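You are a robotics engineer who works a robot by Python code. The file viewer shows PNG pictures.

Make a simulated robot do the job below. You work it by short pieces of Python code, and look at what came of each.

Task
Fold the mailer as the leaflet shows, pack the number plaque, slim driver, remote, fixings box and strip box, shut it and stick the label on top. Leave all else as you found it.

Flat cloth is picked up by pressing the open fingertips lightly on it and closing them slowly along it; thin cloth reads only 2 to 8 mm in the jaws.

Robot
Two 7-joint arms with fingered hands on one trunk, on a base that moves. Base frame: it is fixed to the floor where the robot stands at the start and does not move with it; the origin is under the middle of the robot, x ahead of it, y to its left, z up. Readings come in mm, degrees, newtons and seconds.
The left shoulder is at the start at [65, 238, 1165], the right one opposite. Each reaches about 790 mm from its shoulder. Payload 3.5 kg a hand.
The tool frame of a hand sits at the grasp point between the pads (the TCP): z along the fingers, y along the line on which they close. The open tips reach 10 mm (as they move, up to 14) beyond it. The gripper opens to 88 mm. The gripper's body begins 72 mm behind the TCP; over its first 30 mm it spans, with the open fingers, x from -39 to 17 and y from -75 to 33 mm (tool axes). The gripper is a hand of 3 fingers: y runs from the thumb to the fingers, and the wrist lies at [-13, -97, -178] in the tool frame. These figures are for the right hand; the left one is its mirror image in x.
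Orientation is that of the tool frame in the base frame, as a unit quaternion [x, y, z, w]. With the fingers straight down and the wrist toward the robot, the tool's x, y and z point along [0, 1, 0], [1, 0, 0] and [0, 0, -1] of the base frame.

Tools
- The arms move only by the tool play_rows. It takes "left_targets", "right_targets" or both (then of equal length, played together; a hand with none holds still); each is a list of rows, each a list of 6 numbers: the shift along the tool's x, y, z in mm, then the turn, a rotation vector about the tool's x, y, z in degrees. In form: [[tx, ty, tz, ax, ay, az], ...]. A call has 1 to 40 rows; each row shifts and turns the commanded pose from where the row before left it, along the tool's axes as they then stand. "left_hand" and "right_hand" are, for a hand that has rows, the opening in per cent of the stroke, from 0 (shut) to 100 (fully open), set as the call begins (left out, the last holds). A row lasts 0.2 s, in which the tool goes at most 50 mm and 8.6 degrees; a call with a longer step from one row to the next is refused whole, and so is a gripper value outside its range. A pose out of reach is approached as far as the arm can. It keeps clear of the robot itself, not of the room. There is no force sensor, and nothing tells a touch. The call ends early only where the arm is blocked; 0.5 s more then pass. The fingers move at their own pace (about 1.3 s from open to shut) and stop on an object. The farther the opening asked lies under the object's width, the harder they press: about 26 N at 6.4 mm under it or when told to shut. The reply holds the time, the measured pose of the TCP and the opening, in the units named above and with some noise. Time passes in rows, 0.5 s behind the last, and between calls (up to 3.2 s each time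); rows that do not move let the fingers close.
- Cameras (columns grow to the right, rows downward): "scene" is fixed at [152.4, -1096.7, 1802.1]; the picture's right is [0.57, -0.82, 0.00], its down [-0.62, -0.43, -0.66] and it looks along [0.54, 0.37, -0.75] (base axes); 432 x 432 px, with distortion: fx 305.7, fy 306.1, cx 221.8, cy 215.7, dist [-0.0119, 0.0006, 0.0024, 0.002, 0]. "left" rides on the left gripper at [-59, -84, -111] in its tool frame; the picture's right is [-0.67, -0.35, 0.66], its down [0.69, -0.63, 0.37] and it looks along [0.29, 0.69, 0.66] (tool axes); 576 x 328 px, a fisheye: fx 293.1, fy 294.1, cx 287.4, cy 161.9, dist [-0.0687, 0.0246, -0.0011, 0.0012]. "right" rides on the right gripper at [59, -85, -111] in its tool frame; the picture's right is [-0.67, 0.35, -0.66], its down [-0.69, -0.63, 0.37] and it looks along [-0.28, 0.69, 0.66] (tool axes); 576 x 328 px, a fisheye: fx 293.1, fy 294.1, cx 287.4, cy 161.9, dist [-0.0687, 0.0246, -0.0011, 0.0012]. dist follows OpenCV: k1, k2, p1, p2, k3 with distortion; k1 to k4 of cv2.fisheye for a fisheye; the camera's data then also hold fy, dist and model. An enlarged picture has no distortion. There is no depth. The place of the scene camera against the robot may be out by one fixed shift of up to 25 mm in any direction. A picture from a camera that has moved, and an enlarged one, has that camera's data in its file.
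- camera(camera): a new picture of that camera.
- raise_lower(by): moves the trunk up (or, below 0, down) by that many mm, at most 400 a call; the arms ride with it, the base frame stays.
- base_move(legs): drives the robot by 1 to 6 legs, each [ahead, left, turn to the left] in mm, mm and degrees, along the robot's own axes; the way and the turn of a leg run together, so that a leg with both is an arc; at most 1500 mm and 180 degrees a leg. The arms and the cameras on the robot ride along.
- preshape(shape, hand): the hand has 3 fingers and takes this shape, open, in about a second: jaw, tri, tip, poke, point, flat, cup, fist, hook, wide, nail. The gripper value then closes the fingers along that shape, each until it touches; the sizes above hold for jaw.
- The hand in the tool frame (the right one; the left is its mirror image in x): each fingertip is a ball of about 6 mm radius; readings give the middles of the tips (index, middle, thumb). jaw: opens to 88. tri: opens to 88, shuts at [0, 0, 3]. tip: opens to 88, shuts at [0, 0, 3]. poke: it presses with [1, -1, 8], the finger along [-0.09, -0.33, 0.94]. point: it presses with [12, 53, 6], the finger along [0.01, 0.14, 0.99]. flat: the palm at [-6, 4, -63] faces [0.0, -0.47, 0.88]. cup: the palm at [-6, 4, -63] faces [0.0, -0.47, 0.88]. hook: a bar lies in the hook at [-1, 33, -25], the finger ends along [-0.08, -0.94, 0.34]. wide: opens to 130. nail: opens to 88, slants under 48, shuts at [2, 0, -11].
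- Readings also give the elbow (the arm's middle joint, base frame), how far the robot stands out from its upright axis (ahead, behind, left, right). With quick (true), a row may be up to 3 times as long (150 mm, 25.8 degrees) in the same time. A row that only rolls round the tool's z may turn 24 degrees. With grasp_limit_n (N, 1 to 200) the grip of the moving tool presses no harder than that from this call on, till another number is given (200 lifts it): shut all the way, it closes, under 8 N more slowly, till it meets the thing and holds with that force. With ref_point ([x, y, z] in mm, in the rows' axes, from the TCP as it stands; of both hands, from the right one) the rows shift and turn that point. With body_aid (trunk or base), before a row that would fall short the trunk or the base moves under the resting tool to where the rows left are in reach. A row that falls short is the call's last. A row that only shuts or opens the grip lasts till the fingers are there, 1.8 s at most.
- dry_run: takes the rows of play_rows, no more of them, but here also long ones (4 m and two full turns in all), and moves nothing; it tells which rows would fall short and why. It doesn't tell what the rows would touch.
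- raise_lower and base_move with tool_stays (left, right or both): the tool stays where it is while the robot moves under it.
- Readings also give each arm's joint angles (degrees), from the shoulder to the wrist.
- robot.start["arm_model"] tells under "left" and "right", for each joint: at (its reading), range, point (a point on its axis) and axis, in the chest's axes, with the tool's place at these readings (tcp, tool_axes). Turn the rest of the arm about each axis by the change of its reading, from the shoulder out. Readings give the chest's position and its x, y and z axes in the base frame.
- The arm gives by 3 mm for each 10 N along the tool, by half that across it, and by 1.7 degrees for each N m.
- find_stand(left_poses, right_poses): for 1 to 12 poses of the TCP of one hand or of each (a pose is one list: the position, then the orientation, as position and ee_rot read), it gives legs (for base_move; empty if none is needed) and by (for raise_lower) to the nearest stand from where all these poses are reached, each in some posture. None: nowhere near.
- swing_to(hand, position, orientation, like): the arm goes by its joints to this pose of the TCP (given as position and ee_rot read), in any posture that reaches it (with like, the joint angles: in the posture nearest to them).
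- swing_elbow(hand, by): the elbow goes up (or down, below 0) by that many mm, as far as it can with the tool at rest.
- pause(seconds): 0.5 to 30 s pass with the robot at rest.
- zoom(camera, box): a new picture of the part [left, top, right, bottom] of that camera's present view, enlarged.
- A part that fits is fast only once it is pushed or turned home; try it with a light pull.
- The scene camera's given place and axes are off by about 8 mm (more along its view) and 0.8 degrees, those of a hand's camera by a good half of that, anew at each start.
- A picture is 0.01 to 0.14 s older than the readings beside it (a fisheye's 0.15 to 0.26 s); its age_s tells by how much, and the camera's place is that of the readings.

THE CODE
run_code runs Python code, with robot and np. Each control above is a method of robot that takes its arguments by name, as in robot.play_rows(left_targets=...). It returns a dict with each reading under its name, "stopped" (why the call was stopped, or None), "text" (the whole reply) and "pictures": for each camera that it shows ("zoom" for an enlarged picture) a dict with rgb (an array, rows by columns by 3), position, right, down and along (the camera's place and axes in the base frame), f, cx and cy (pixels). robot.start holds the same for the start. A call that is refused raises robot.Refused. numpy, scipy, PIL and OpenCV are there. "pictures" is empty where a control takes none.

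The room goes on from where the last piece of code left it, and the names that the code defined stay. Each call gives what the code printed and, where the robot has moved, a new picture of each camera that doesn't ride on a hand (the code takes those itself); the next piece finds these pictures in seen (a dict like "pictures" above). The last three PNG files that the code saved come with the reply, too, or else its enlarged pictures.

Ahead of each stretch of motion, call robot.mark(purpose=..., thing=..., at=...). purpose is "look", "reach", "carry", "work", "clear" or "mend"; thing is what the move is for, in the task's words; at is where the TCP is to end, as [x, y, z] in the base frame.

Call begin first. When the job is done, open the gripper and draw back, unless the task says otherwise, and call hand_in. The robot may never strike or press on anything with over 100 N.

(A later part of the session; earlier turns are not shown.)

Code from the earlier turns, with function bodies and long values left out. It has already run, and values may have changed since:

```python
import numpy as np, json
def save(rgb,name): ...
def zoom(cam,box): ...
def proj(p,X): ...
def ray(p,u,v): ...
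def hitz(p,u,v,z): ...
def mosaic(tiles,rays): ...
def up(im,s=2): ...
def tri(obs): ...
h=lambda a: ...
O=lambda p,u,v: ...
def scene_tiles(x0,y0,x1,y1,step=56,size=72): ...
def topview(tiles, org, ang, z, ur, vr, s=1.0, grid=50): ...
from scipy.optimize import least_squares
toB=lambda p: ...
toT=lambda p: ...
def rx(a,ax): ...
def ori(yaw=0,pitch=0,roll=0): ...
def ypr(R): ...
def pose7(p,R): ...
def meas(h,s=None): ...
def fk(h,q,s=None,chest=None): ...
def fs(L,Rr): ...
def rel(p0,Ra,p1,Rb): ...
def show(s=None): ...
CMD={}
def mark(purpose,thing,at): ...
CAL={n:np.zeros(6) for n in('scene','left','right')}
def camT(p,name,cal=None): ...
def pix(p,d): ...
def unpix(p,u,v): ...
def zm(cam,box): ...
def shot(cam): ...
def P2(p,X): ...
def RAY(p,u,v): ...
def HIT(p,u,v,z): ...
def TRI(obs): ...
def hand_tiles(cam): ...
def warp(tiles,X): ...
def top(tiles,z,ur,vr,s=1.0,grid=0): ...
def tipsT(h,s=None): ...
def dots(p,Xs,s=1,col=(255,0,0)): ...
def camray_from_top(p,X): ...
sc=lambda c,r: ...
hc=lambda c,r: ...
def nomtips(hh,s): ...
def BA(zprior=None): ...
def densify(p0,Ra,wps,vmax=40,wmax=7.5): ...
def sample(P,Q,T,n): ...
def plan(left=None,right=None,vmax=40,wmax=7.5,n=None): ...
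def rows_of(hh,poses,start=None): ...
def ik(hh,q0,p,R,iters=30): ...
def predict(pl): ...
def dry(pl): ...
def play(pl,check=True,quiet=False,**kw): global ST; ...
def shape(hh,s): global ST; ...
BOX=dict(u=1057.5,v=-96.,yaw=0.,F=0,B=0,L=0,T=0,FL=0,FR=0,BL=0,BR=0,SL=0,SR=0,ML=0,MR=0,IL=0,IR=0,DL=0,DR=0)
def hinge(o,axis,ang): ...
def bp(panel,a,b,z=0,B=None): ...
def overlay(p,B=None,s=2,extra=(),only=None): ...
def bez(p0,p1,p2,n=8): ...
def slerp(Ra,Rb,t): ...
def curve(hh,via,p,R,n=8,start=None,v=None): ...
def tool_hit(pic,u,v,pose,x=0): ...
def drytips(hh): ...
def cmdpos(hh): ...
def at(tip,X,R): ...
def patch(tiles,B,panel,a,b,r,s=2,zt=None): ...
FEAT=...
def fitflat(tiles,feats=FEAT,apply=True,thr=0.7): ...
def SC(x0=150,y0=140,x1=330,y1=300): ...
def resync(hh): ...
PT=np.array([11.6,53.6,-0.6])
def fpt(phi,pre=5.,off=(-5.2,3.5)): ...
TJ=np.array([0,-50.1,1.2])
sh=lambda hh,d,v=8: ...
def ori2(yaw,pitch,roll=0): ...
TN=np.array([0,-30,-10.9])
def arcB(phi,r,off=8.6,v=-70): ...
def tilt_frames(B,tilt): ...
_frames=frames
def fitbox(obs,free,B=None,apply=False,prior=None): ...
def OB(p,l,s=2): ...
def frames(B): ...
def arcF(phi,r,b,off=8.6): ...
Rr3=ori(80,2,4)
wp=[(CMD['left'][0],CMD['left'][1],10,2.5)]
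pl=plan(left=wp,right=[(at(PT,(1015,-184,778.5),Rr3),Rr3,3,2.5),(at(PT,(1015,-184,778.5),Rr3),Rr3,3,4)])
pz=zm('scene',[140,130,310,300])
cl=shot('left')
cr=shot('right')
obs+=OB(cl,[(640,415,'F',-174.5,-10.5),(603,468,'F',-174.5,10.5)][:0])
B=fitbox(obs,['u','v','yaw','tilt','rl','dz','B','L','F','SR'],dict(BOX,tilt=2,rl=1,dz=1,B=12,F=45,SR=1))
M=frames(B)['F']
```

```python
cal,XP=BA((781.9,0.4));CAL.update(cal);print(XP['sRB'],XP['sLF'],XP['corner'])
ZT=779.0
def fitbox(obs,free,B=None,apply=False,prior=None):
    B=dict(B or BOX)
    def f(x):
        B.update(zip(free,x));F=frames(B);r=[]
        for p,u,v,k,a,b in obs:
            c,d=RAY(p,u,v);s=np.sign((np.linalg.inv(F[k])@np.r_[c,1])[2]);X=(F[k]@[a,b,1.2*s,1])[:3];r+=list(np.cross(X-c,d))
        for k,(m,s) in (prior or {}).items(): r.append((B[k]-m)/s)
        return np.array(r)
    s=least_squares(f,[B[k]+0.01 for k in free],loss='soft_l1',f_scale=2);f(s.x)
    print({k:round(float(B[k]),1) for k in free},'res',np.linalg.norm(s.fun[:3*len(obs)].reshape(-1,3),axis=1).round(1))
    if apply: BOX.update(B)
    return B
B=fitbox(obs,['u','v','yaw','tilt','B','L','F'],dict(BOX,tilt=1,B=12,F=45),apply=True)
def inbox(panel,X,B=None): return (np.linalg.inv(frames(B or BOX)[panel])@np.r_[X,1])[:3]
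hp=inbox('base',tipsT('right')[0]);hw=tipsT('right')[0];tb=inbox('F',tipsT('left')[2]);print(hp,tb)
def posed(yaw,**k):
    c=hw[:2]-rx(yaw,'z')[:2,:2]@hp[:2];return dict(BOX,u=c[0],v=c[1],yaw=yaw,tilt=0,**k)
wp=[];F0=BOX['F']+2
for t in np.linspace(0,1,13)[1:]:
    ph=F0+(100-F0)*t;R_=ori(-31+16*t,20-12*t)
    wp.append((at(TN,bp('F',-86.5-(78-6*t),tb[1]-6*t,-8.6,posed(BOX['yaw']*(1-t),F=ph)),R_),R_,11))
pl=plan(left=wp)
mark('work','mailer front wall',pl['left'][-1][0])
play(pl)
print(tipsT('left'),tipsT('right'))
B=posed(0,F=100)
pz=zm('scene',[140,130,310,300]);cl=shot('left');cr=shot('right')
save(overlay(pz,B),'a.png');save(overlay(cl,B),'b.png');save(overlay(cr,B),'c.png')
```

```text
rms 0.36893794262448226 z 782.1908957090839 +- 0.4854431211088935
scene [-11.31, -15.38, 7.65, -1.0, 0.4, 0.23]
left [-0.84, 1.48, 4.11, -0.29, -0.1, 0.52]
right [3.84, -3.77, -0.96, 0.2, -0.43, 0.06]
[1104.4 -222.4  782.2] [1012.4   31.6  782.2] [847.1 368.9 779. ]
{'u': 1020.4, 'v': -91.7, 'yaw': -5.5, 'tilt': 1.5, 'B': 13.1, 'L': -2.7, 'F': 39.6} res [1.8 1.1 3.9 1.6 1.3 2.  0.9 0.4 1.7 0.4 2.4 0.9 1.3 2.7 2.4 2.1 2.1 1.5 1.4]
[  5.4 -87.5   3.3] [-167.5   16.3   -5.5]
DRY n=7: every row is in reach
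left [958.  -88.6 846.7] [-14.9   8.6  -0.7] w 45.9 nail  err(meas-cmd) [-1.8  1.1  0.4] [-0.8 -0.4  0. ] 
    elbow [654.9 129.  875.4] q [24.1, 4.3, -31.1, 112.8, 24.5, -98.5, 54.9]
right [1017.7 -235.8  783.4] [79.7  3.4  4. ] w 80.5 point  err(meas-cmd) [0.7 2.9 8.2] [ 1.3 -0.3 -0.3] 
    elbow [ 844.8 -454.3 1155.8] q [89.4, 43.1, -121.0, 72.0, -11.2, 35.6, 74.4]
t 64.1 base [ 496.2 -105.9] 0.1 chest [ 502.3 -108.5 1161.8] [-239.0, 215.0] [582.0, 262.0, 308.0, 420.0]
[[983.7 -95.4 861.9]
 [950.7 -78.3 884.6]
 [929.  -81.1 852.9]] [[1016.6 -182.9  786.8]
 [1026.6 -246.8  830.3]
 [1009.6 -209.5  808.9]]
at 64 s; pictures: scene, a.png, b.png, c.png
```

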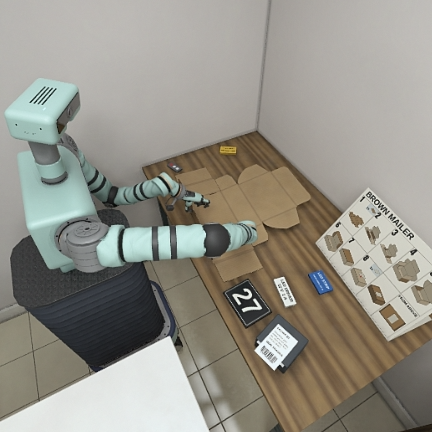

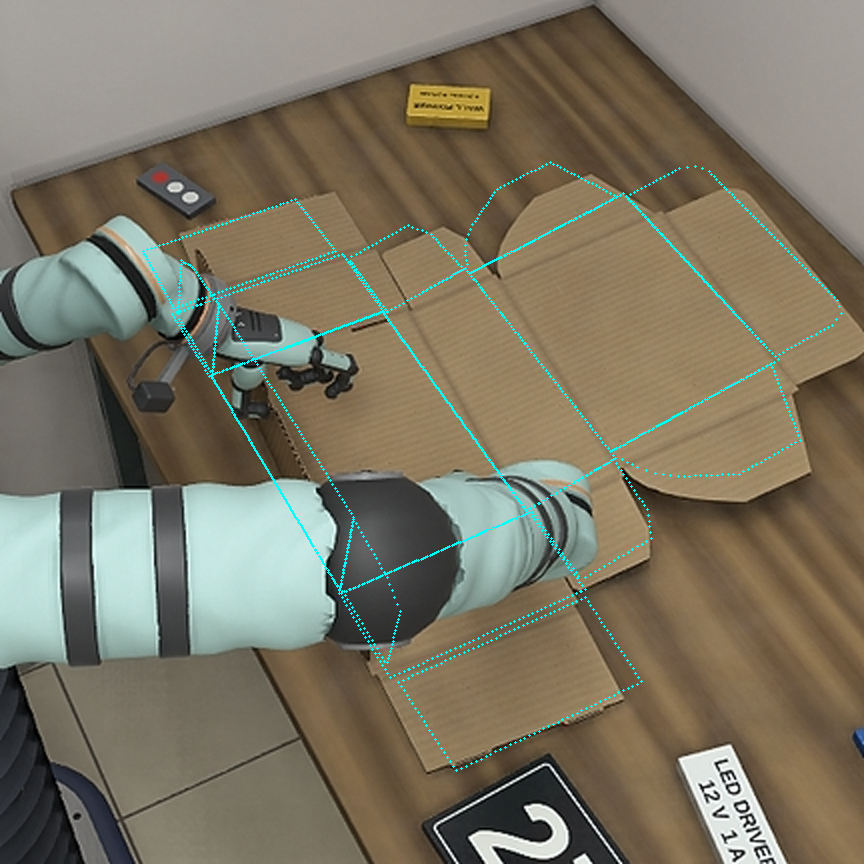

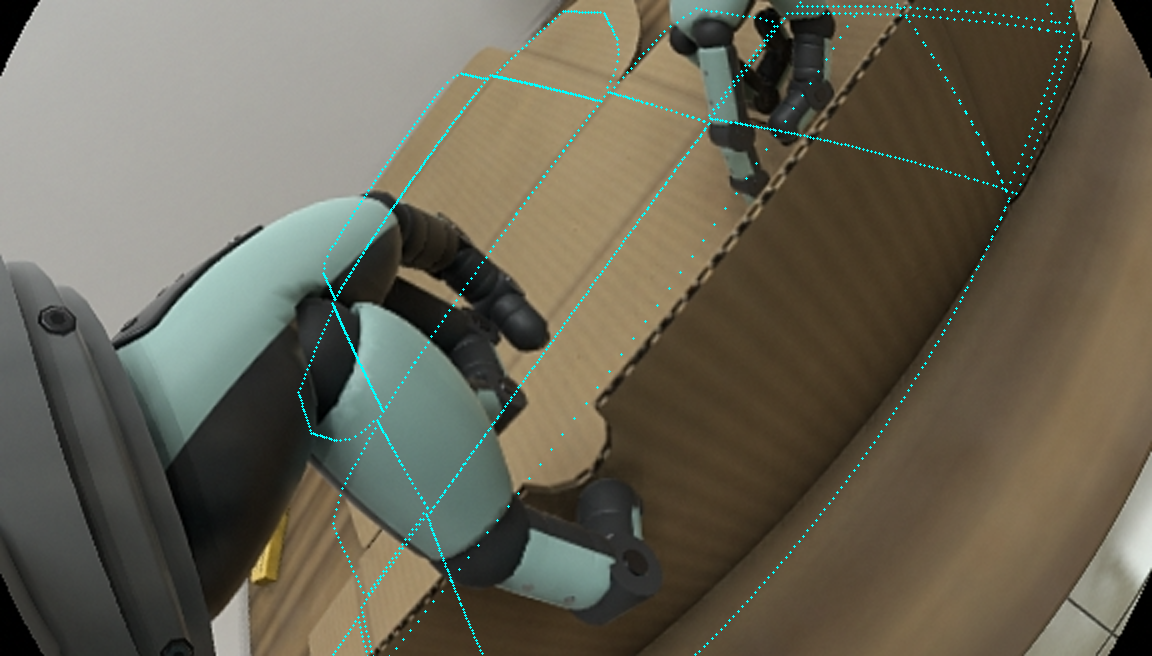

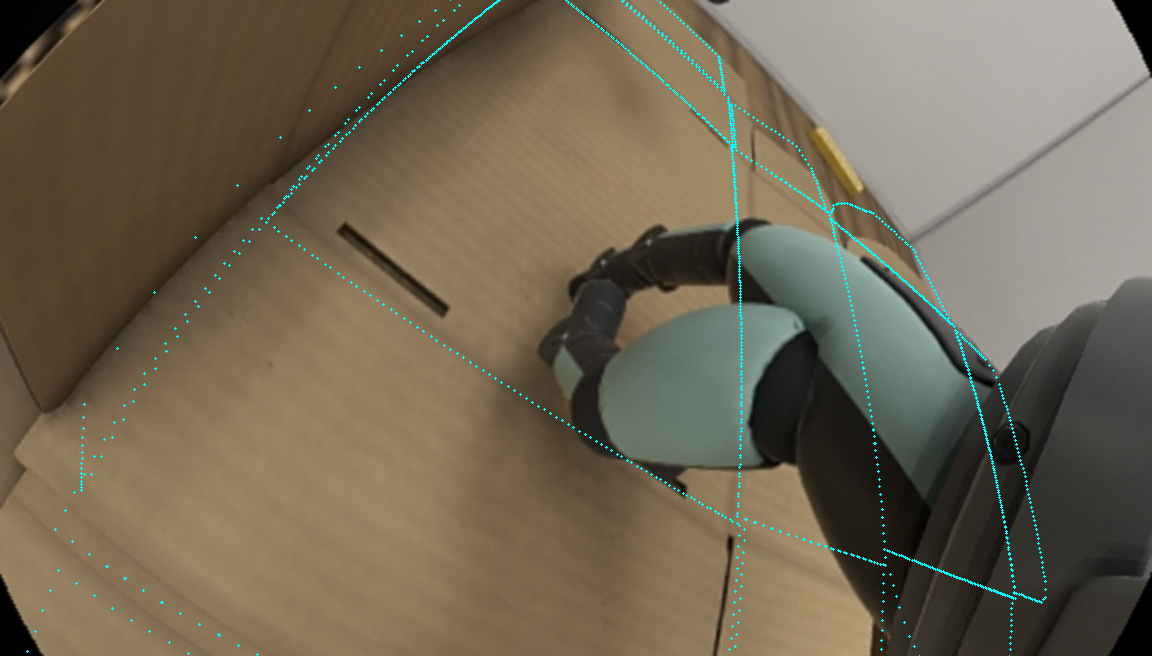

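```python
BOX.update(tilt=0,u=1020,v=-92.5,yaw=-5.5,B=11,L=-2,F=92)
tb=inbox('F',tipsT('left')[2]);print(tb,camT(cr,'right')[0],inbox('base',camT(cr,'right')[0]))
Rl=CMD['left'][1]
wp=[]
for ph in np.linspace(92,125,8)[1:]:
    wp.append((at(TN,arcF(ph,max(67,72-(ph-92)*0.4),tb[1]),Rl),Rl,10))
wp.append((wp[-1][0],Rl,10,3))
pl=plan(left=wp)
mark('work','mailer front wall',pl['left'][-1][0])
play(pl)
cl=shot('left');save(overlay(cl,dict(BOX,F=125)),'a.png')
wp=[(at(TN,arcF(ph,67,tb[1]),Rl),Rl,20) for ph in np.linspace(125,78,8)[1:]]
play(plan(left=wp))
B=dict(BOX,F=90)
pz=zm('scene',[140,130,310,300]);cl=shot('left');cr=shot('right')
save(overlay(cl,B),'b.png');save(overlay(cr,B),'c.png')
```

```text
[-158.7    2.7   -7.7] [ 952.1 -314.5  896.3] [ -46.3 -227.4  115.8]
DRY n=7: every row is in reach
left [993.9 -92.8 836. ] [-14.9   8.5  -0.6] w 46.5 nail  err(meas-cmd) [-1.6 -0.2  2.3] [-0.7 -0.3  0. ] 
    elbow [702.7 157.  901. ] q [32.9, 11.2, -35.4, 104.3, 28.4, -92.5, 61.5]
right [1017.9 -236.1  783.5] [79.6  3.3  4.1] w 0.1 point  err(meas-cmd) [0.8 2.6 8.3] [ 1.3 -0.2 -0.4] 
    elbow [ 844.8 -454.3 1155.8] q [89.5, 43.1, -121.1, 72.1, -11.1, 35.4, 74.6]
t 65.7 base [ 496.2 -105.9] 0.1 chest [ 502.4 -108.6 1161.7] [-239.0, 215.0] [582.0, 262.0, 328.0, 420.0]
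DRY n=3: every row is in reach
left [941.2 -87.6 837.7] [-14.8   8.4  -0.4] w 45.1 nail  err(meas-cmd) [-0.9 -0.1  0.1] [-0.5 -0.3  0.1] 
    elbow [665.7 169.9 882.8] q [26.1, 12.7, -38.8, 115.4, 27.2, -98.9, 65.7]
right [1018.  -236.1  783.2] [79.8  3.4  4. ] w 80.4 point  err(meas-cmd) [0.9 2.6 8. ] [ 1.3 -0.3 -0.2] 
    elbow [ 844.2 -452.1 1152.6] q [89.3, 43.0, -121.1, 72.0, -11.1, 35.5, 74.5]
t 67.5 base [ 496.2 -105.9] 0.1 chest [ 504.4 -109.4 1162.8] [-239.0, 215.0] [582.0, 262.0, 345.0, 420.0]
at 67 s; pictures: scene, a.png, b.png, c.png
```

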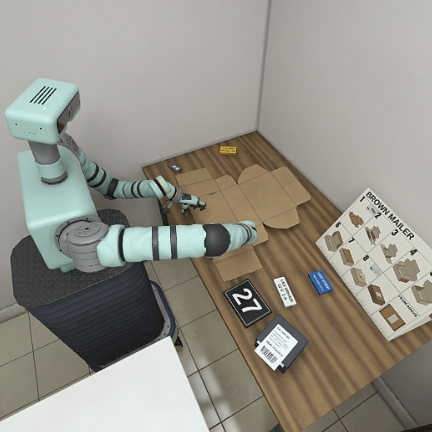

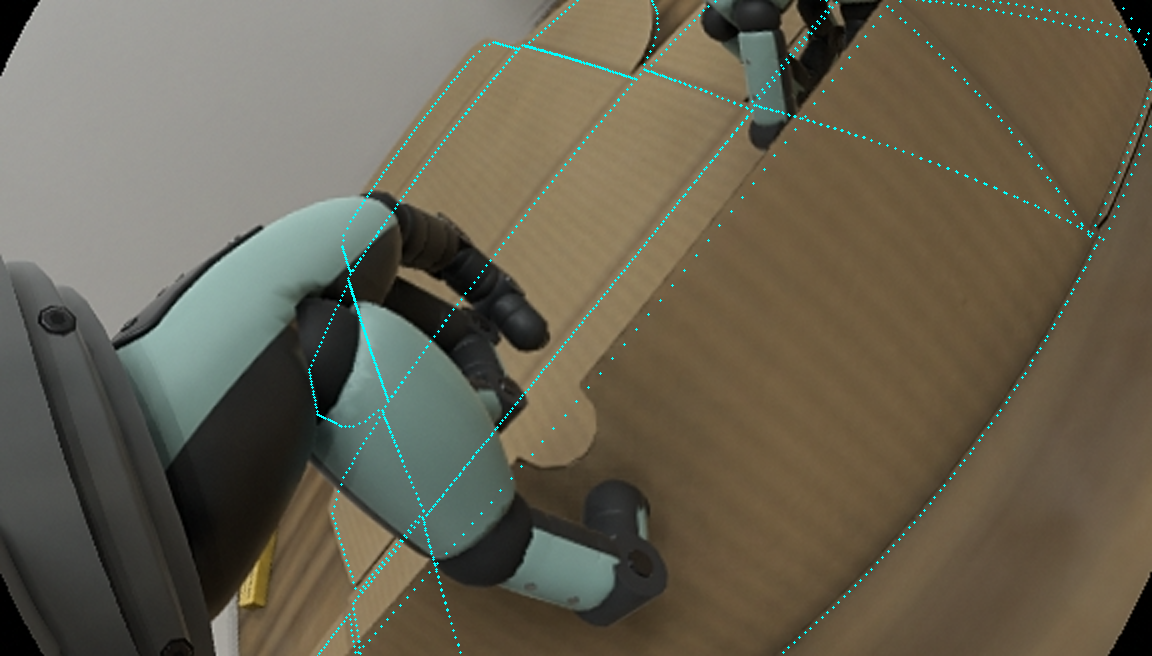

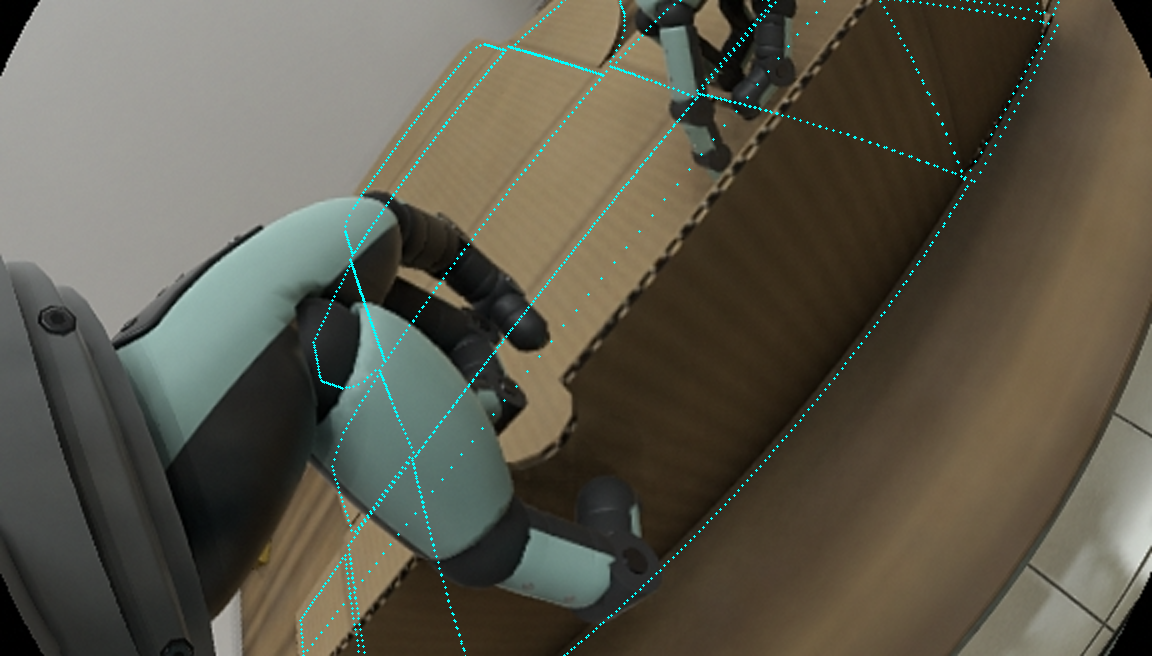

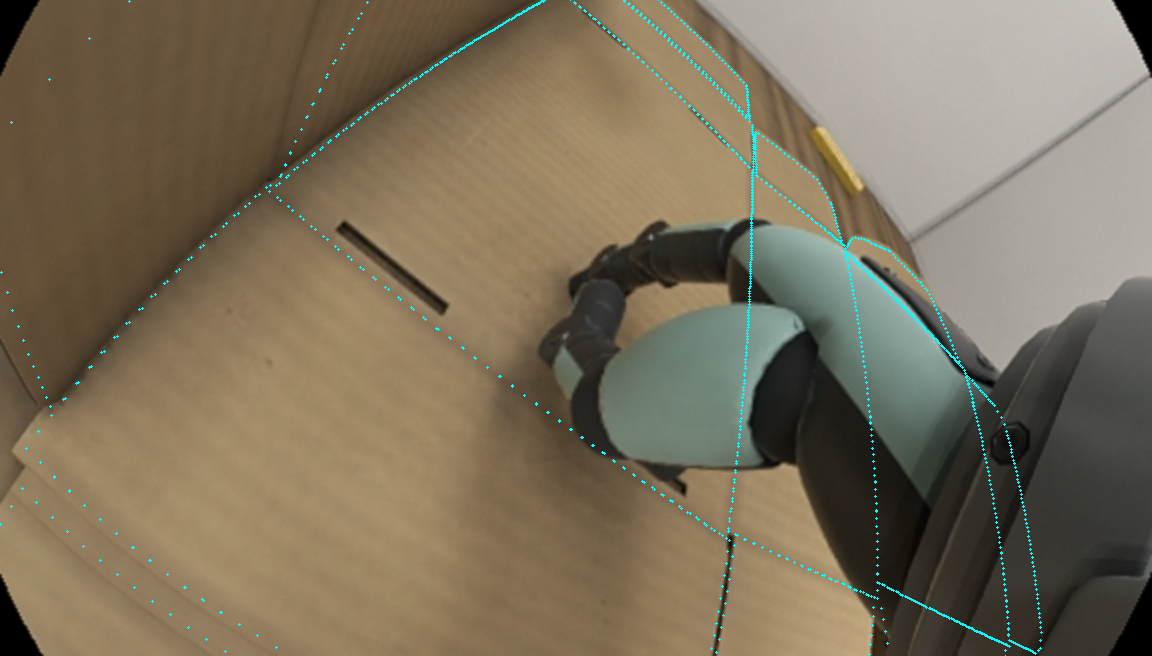

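```python
obs=OB(cl,[(570,381,'F',-174.5,-10.5),(964,177,'F',-86.5,-130.5)])+OB(cr,[(392,268,'base',-46,-127),(272,184,'base',-88,-131),(13,451,'SR',-88,-221.5),(731,536,'base',88,-131)])
B=fitbox(obs,['u','v','yaw','F'],dict(BOX,F=83))
save(overlay(pz,B),'a.png');save(overlay(zm('left',[240,140,360,300]),B,extra=tipsT('left')),'b.png')
print(inbox('F',tipsT('left')[2],B))
```

```text
{'u': 1019.4, 'v': -94.5, 'yaw': -5.4, 'F': 83.2} res [1.7 3.6 1.7 1.4 1.5 0.6]
[-153.6    4.9  -14.4]
at 67 s; pictures: a.png, b.png
```

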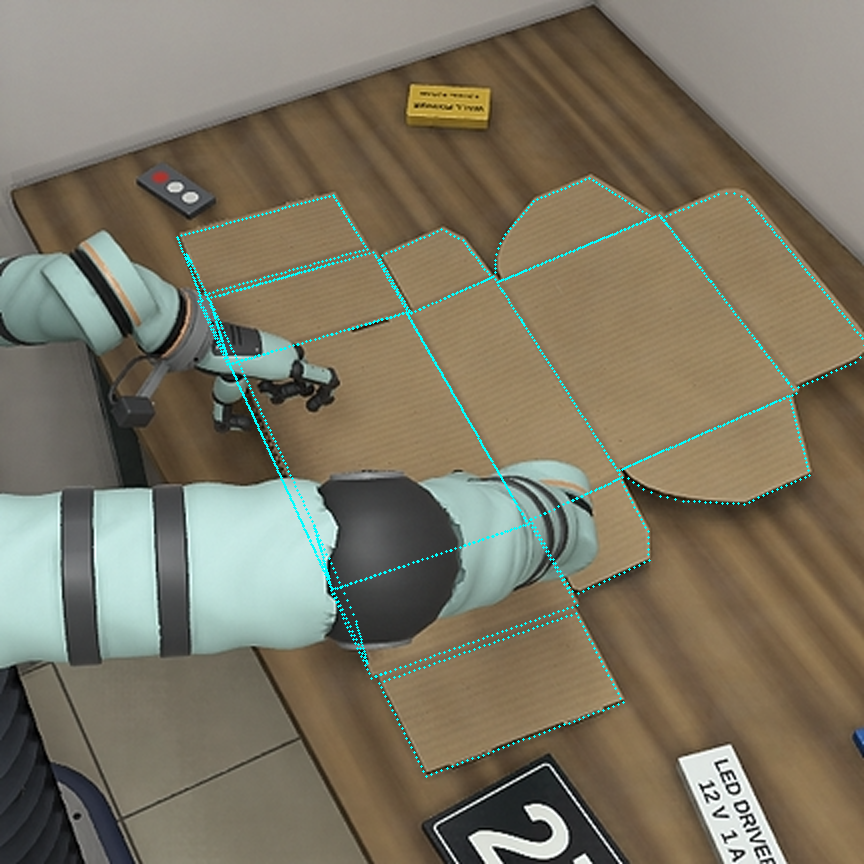

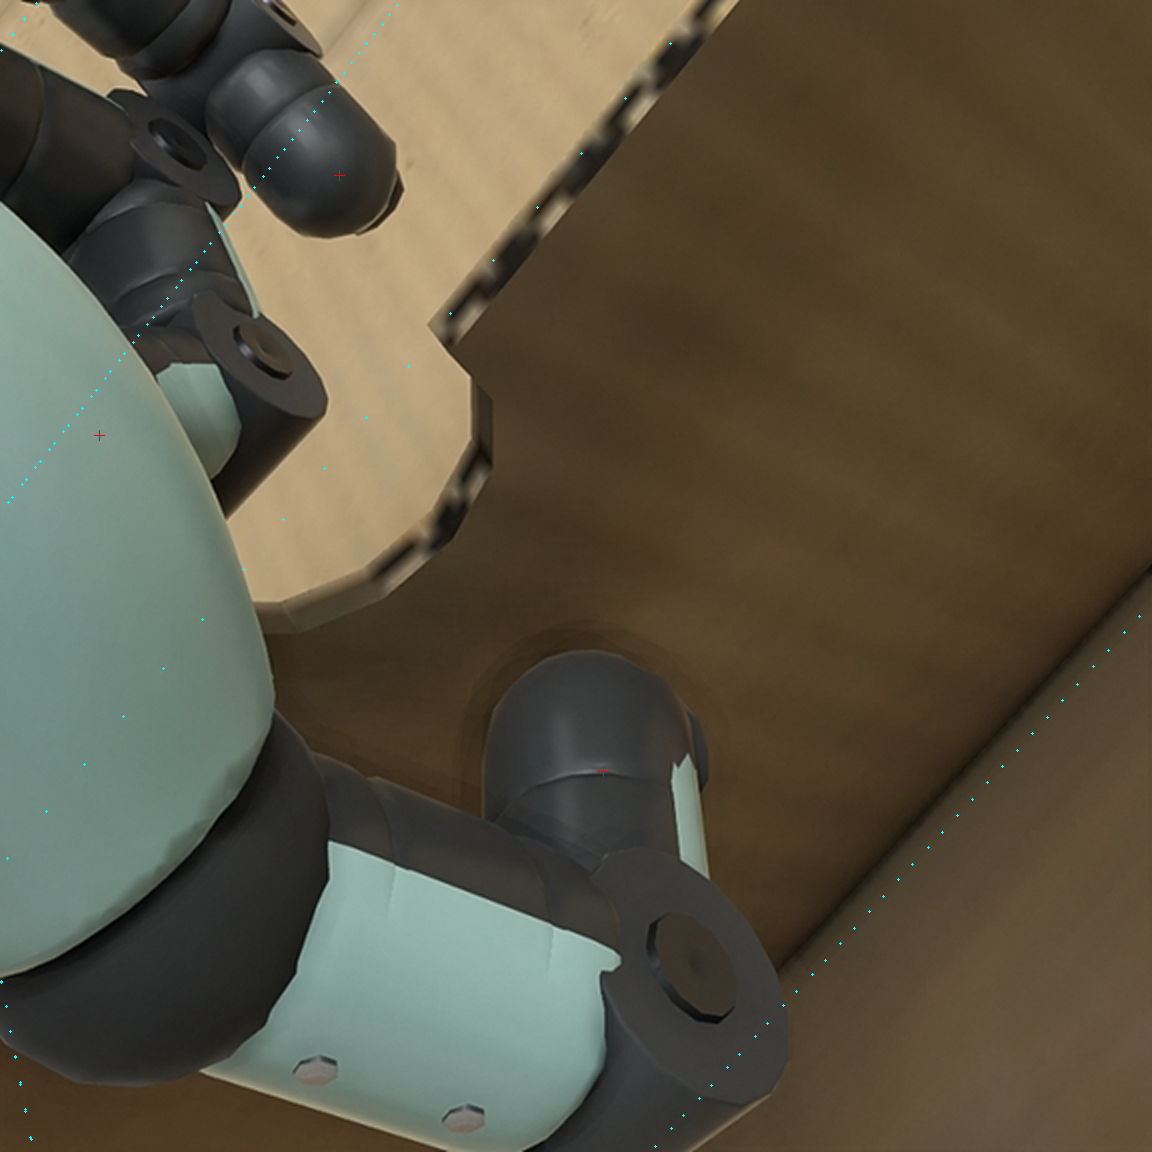

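```python
BOX.update(B)
Rr4=ori(80,2,13)
wp=[(at(TN,arcF(ph,67,4),Rl),Rl,16) for ph in np.linspace(78,135,11)[1:]]
wp.append((wp[-1][0],Rl,10,2))
rt=at(PT,(1015,-184,780.5),Rr4)
pl=plan(left=wp,right=[(rt,Rr4,10,3),(rt,Rr4,10,3.5)])
mark('work','mailer front wall',pl['left'][-1][0])
play(pl,quiet=True)
cl=shot('left');save(overlay(cl,dict(BOX,F=135)),'a.png')
wp=[(at(TN,arcF(ph,67,4),Rl),Rl,22) for ph in np.linspace(135,84,8)[1:]]
play(plan(left=wp))
B=dict(BOX,F=90)
pz=zm('scene',[140,130,310,300]);cl=shot('left');cr=shot('right')
save(overlay(cl,B),'b.png');save(overlay(cr,B),'c.png')
```

```text
DRY n=7: every row is in reach
DRY n=3: every row is in reach
left [948.5 -88.6 838.3] [-14.8   8.6  -0.5] w 46.0 nail  err(meas-cmd) [ 0.2  0.5 -1.3] [-0.6 -0.4  0.1] 
    elbow [671.1 165.9 882.5] q [27.0, 12.1, -38.1, 114.1, 27.3, -98.4, 65.0]
right [1018.9 -237.6  781.6] [79.7  3.3 12.9] w 80.4 point  err(meas-cmd) [2.2 1.  6.2] [ 1.3 -0.3 -0.3] 
    elbow [ 851.5 -434.  1138.5] q [88.0, 38.4, -122.5, 60.8, -12.7, 51.5, 74.0]
t 70.5 base [ 496.3 -105.9] 0.1 chest [ 502.6 -109.  1162.7] [-239.0, 215.0] [613.0, 262.0, 341.0, 400.0]
at 70 s; pictures: scene, a.png, b.png, c.png
```

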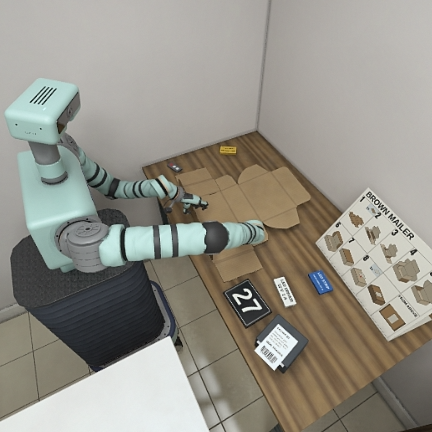

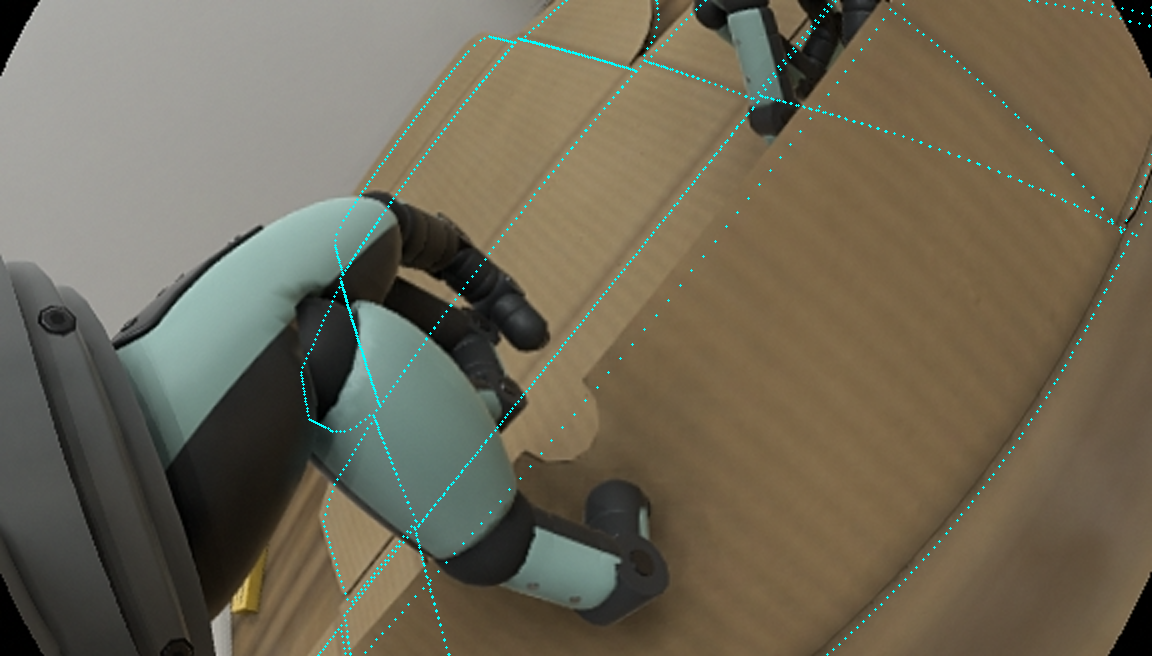

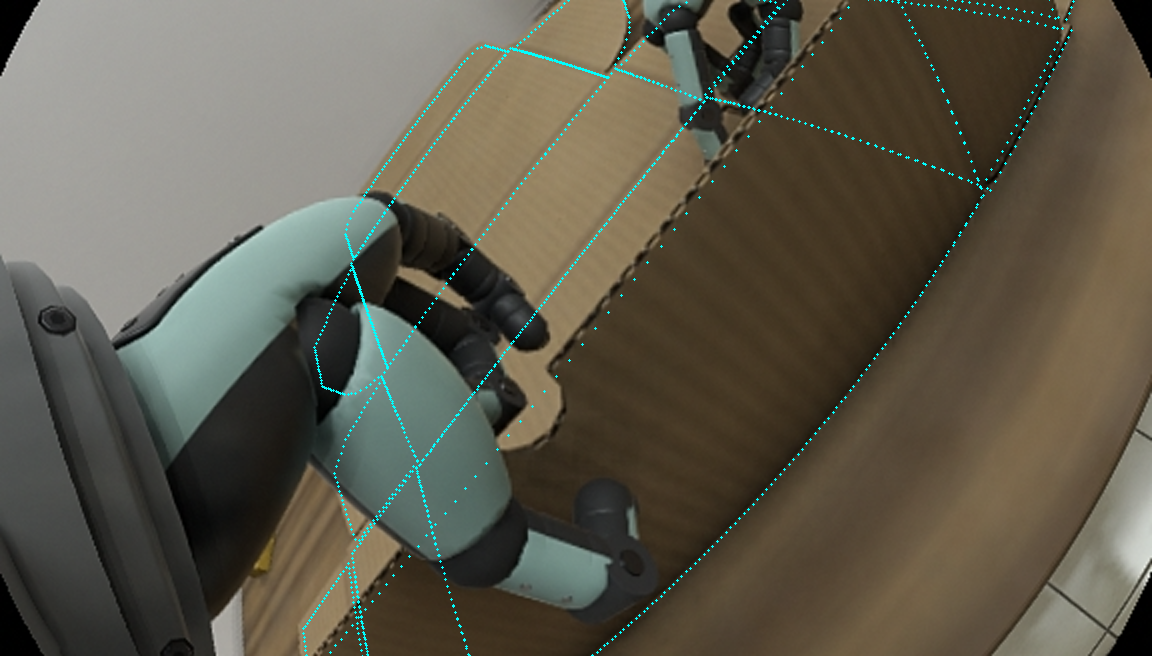

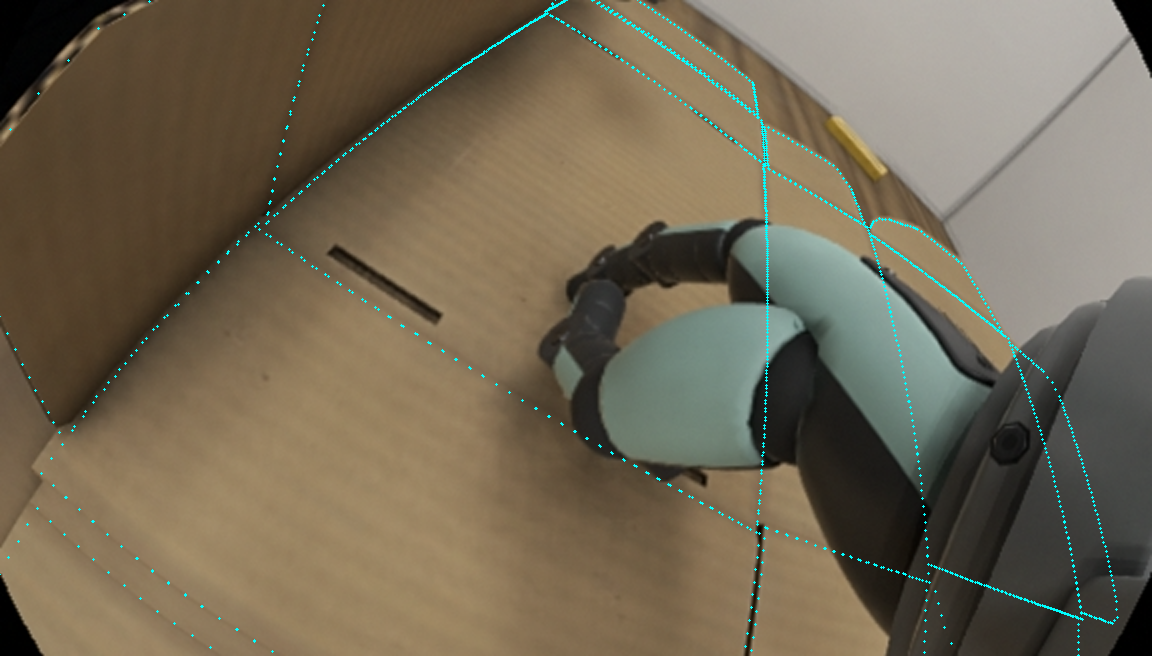

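```python
BOX['F']=91.5
IXL=np.array([-1.,29.5,-10.9])
Rl2=ori(-12,-4);Rr5=ori(92,8,13)
rp=CMD['right'][0]
l1=bp('F',-86.5-77,85,16);r1=bp('base',-86.5+24,-95,13)
print(l1,r1)
pl=plan(left=[(at(IXL,bp('F',-86.5-77,30,24),slerp(Rl,Rl2,.4)),slerp(Rl,Rl2,.4),25),(at(IXL,l1,Rl2),Rl2,25)],
        right=[(rp+[0,0,13],Rr4,12),(at(PT,r1,Rr5),Rr5,22)])
pl2={}
save_cmd=dict(CMD)
for hh in pl: CMD[hh]=pl[hh][-1]
pl2=plan(left=[(at(IXL,(822,-10,857),Rl2),Rl2,18)],right=[(at(PT,(833,-191,793),Rr5),Rr5,18)])
CMD.update(save_cmd)
pl={hh:pl[hh]+pl2[hh] for hh in pl}
predict(pl)
mark('carry','mailer',pl['right'][-1][0])
play(pl)
BOX.update(u=906.5,v=-95,yaw=0)
fitflat(SC(140,150,310,310),feats=FEAT[:10])
pz=zm('scene',[130,140,300,310]);cl=shot('left');cr=shot('right')
save(overlay(pz),'a.png');save(overlay(cl),'b.png');save(overlay(cr),'c.png')
```

```text
[959.2  -3.4 857.1] [ 948.3 -183.2  793.5]
left pred q [   4.    13.7  -35.   143.4   41.1 -129.6   71.6] elbow [547.1 187.4 860.9] vrange 170.0 187.0 zmin 861.0 err 0.0
right pred q [  87.4   55.4 -123.7  101.7  -13.3   30.7   66.5] elbow [ 814.1 -508.5 1167.7] vrange -509.0 -427.0 zmin 1143.0 err 0.001
DRY n=12: every row is in reach
left [791.5  -3.7 844.9] [-12.   -3.3  -0.3] w 45.2 nail  err(meas-cmd) [-1.2 -0.9 -3.3] [-0.5 -0.6  0.1] 
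    elbow [535.5 183.  859. ] q [1.8, 13.3, -34.9, 144.1, 37.9, -126.4, 68.6]
right [ 845.6 -243.4  782.5] [92.   7.9 13.2] w 80.4 point  err(meas-cmd) [-0.4 -0.2  0.1] [-0.1  0.1  0. ] 
    elbow [ 815.1 -509.5 1164.8] q [87.8, 55.8, -123.6, 102.9, -14.3, 29.8, 68.1]
t 73.5 base [ 496.2 -105.9] 0.1 chest [ 502.8 -109.4 1162.6] [-239.0, 215.0] [466.0, 262.0, 366.0, 482.0]
few [] []
at 73 s; pictures: scene, a.png, b.png, c.png
```

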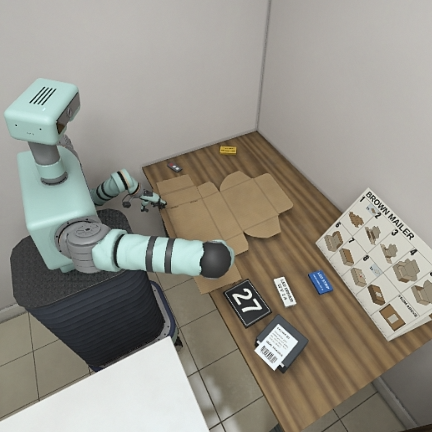

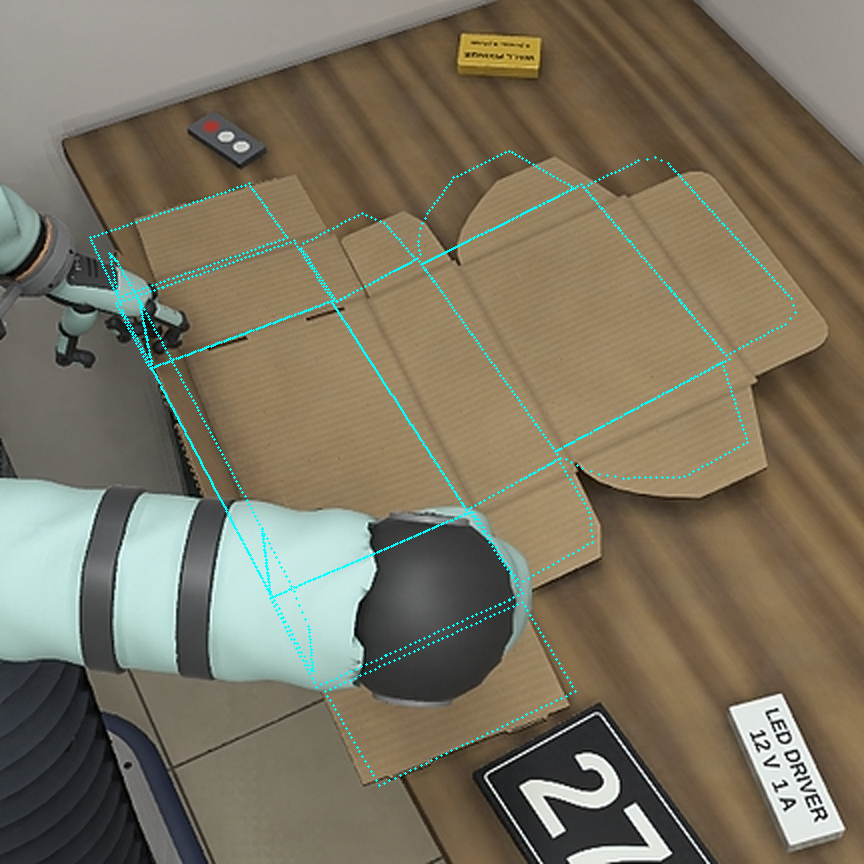

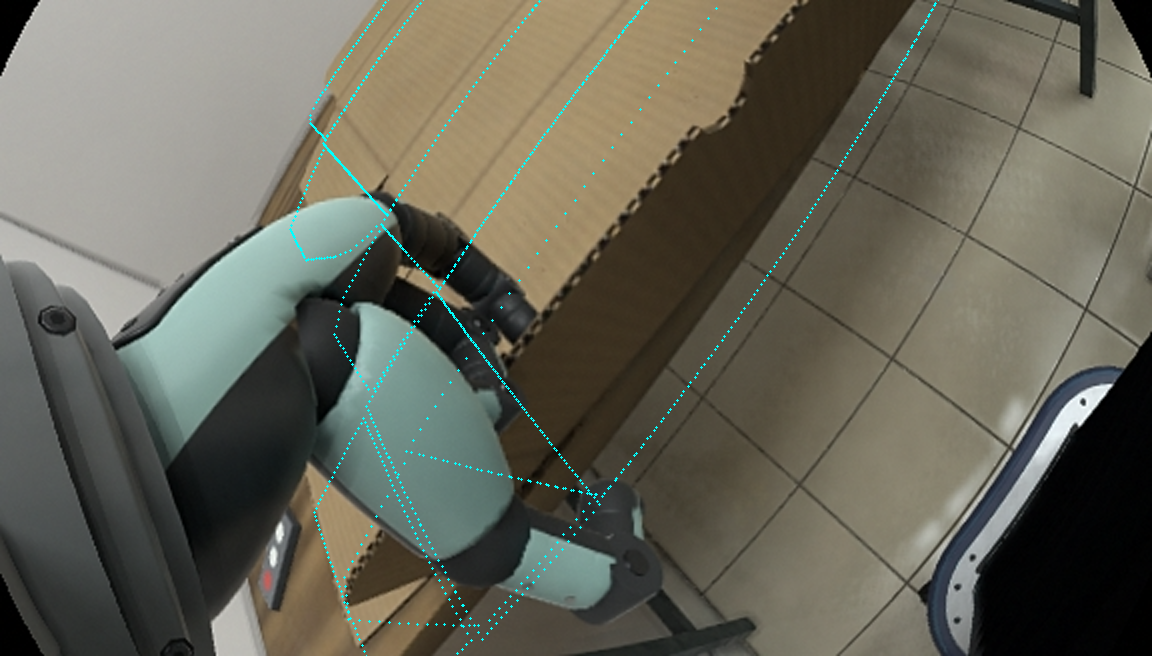

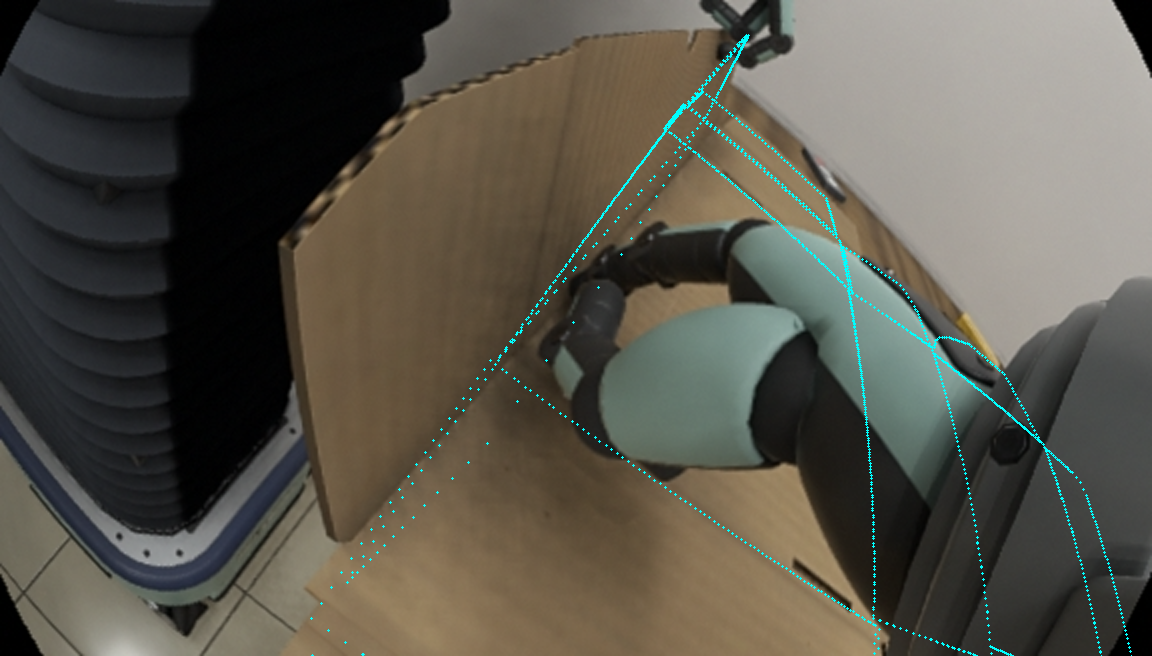

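```python
obs=OB(pz,[(299,175,'IL',81,314.5),(137,218,'IL',-81,314.5),(568,706,'IR',81,-314.5),(361,783,'IR',-81,-314.5),(556,157,'DL',310.5,201),(767,466,'DR',310.5,-201),(703,497,'DR',250,-201),(756,381,'L',345,-122.5),(227,343,'base',-46,127),(325,314,'base',46,127),(409,211,'BL',157,212.5),(600,556,'BR',157,-212.5)])
obs+=OB(cl,[(748,63,'F',-174.5,-10.5),(694,129,'F',-174.5,10.5)])+OB(cr,[(285,245,'FR',-157,-212.5),(578,42,'F',-174.5,-130.5)])
B=fitbox(obs,['u','v','yaw','B','L','F'],dict(BOX,u=922,yaw=-5,F=75),apply=True)
```

```text
{'u': 924.5, 'v': -98.2, 'yaw': -5.4, 'B': 11.5, 'L': -1.5, 'F': 68.0} res [1.  0.6 0.7 1.1 1.5 0.9 2.9 1.  1.5 1.7 3.2 1.2 3.1 2.6 3.9 4.2]
at 73 s; pictures: none, as the robot has not moved
```

```python
Rl=ori(-25,10);lp=CMD['left'][0]
e=bp('base',82.5+19,272,0)
pl=plan(left=[(lp+[22,0,4],Rl2,14),(lp+[30,6,45],Rl2,25)]+curve('left',(960,120,900),at(TJ,(e[0]+2,e[1],803),Rl),Rl,start=(lp+[30,6,45],Rl2))+[(at(TJ,(e[0],e[1],792),Rl),Rl,12),(at(TJ,(e[0]-4,e[1],785),Rl),Rl,7)])
predict(pl)
mark('reach','mailer',pl['left'][-1][0])
play(pl,left_hand=100,quiet=True)
pl=plan(left=[(at(TJ,(996.5,e[1]+2,785),Rl),Rl,11)],right=[(CMD['right'][0],Rr5,10,3),(CMD['right'][0]+[-6,0,0],Rr5,6)])
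mark('carry','mailer',pl['left'][-1][0])
play(pl)
BOX.update(u=906.5,v=-102,yaw=0,F=90)
fitflat(SC(140,150,310,310),feats=FEAT[:10])
pz=zm('scene',[130,140,300,310]);cl=shot('left');cr=shot('right')
save(overlay(pz),'a.png');save(overlay(cl),'b.png');save(overlay(cr),'c.png')
```

```text
left pred q [ 30.9  22.   -1.2  80.2  57.2 -68.7  -2.5] elbow [698.5 227.8 915.2] vrange 132.0 235.0 zmin 858.0 err 0.0
DRY n=14: every row is in reach
DRY n=5: every row is in reach
left [1041.3  144.7  794.9] [-24.6  10.3  -0.4] w 76.6 nail  err(meas-cmd) [0.2 0.5 0. ] [-0.5 -0.1  0.3] 
    elbow [650.8 258.5 905.8] q [21.3, 27.7, -5.3, 94.7, 58.5, -68.8, 6.0]
right [ 841.7 -243.8  782.5] [92.   7.9 13.2] w 0.0 point  err(meas-cmd) [ 1.7 -0.6  0.1] [-0.1  0.1  0. ] 
    elbow [ 813.7 -515.2 1170.9] q [87.8, 56.4, -123.9, 104.5, -14.2, 28.5, 68.3]
t 78.2 base [ 496.2 -105.9] 0.1 chest [ 503.8 -110.2 1162.5] [-239.0, 215.0] [601.0, 262.0, 436.0, 484.0]
fit [909.21, -103.28, 0.14] n 4 max res 6.5
at 80 s; pictures: scene, a.png, b.png, c.png
```

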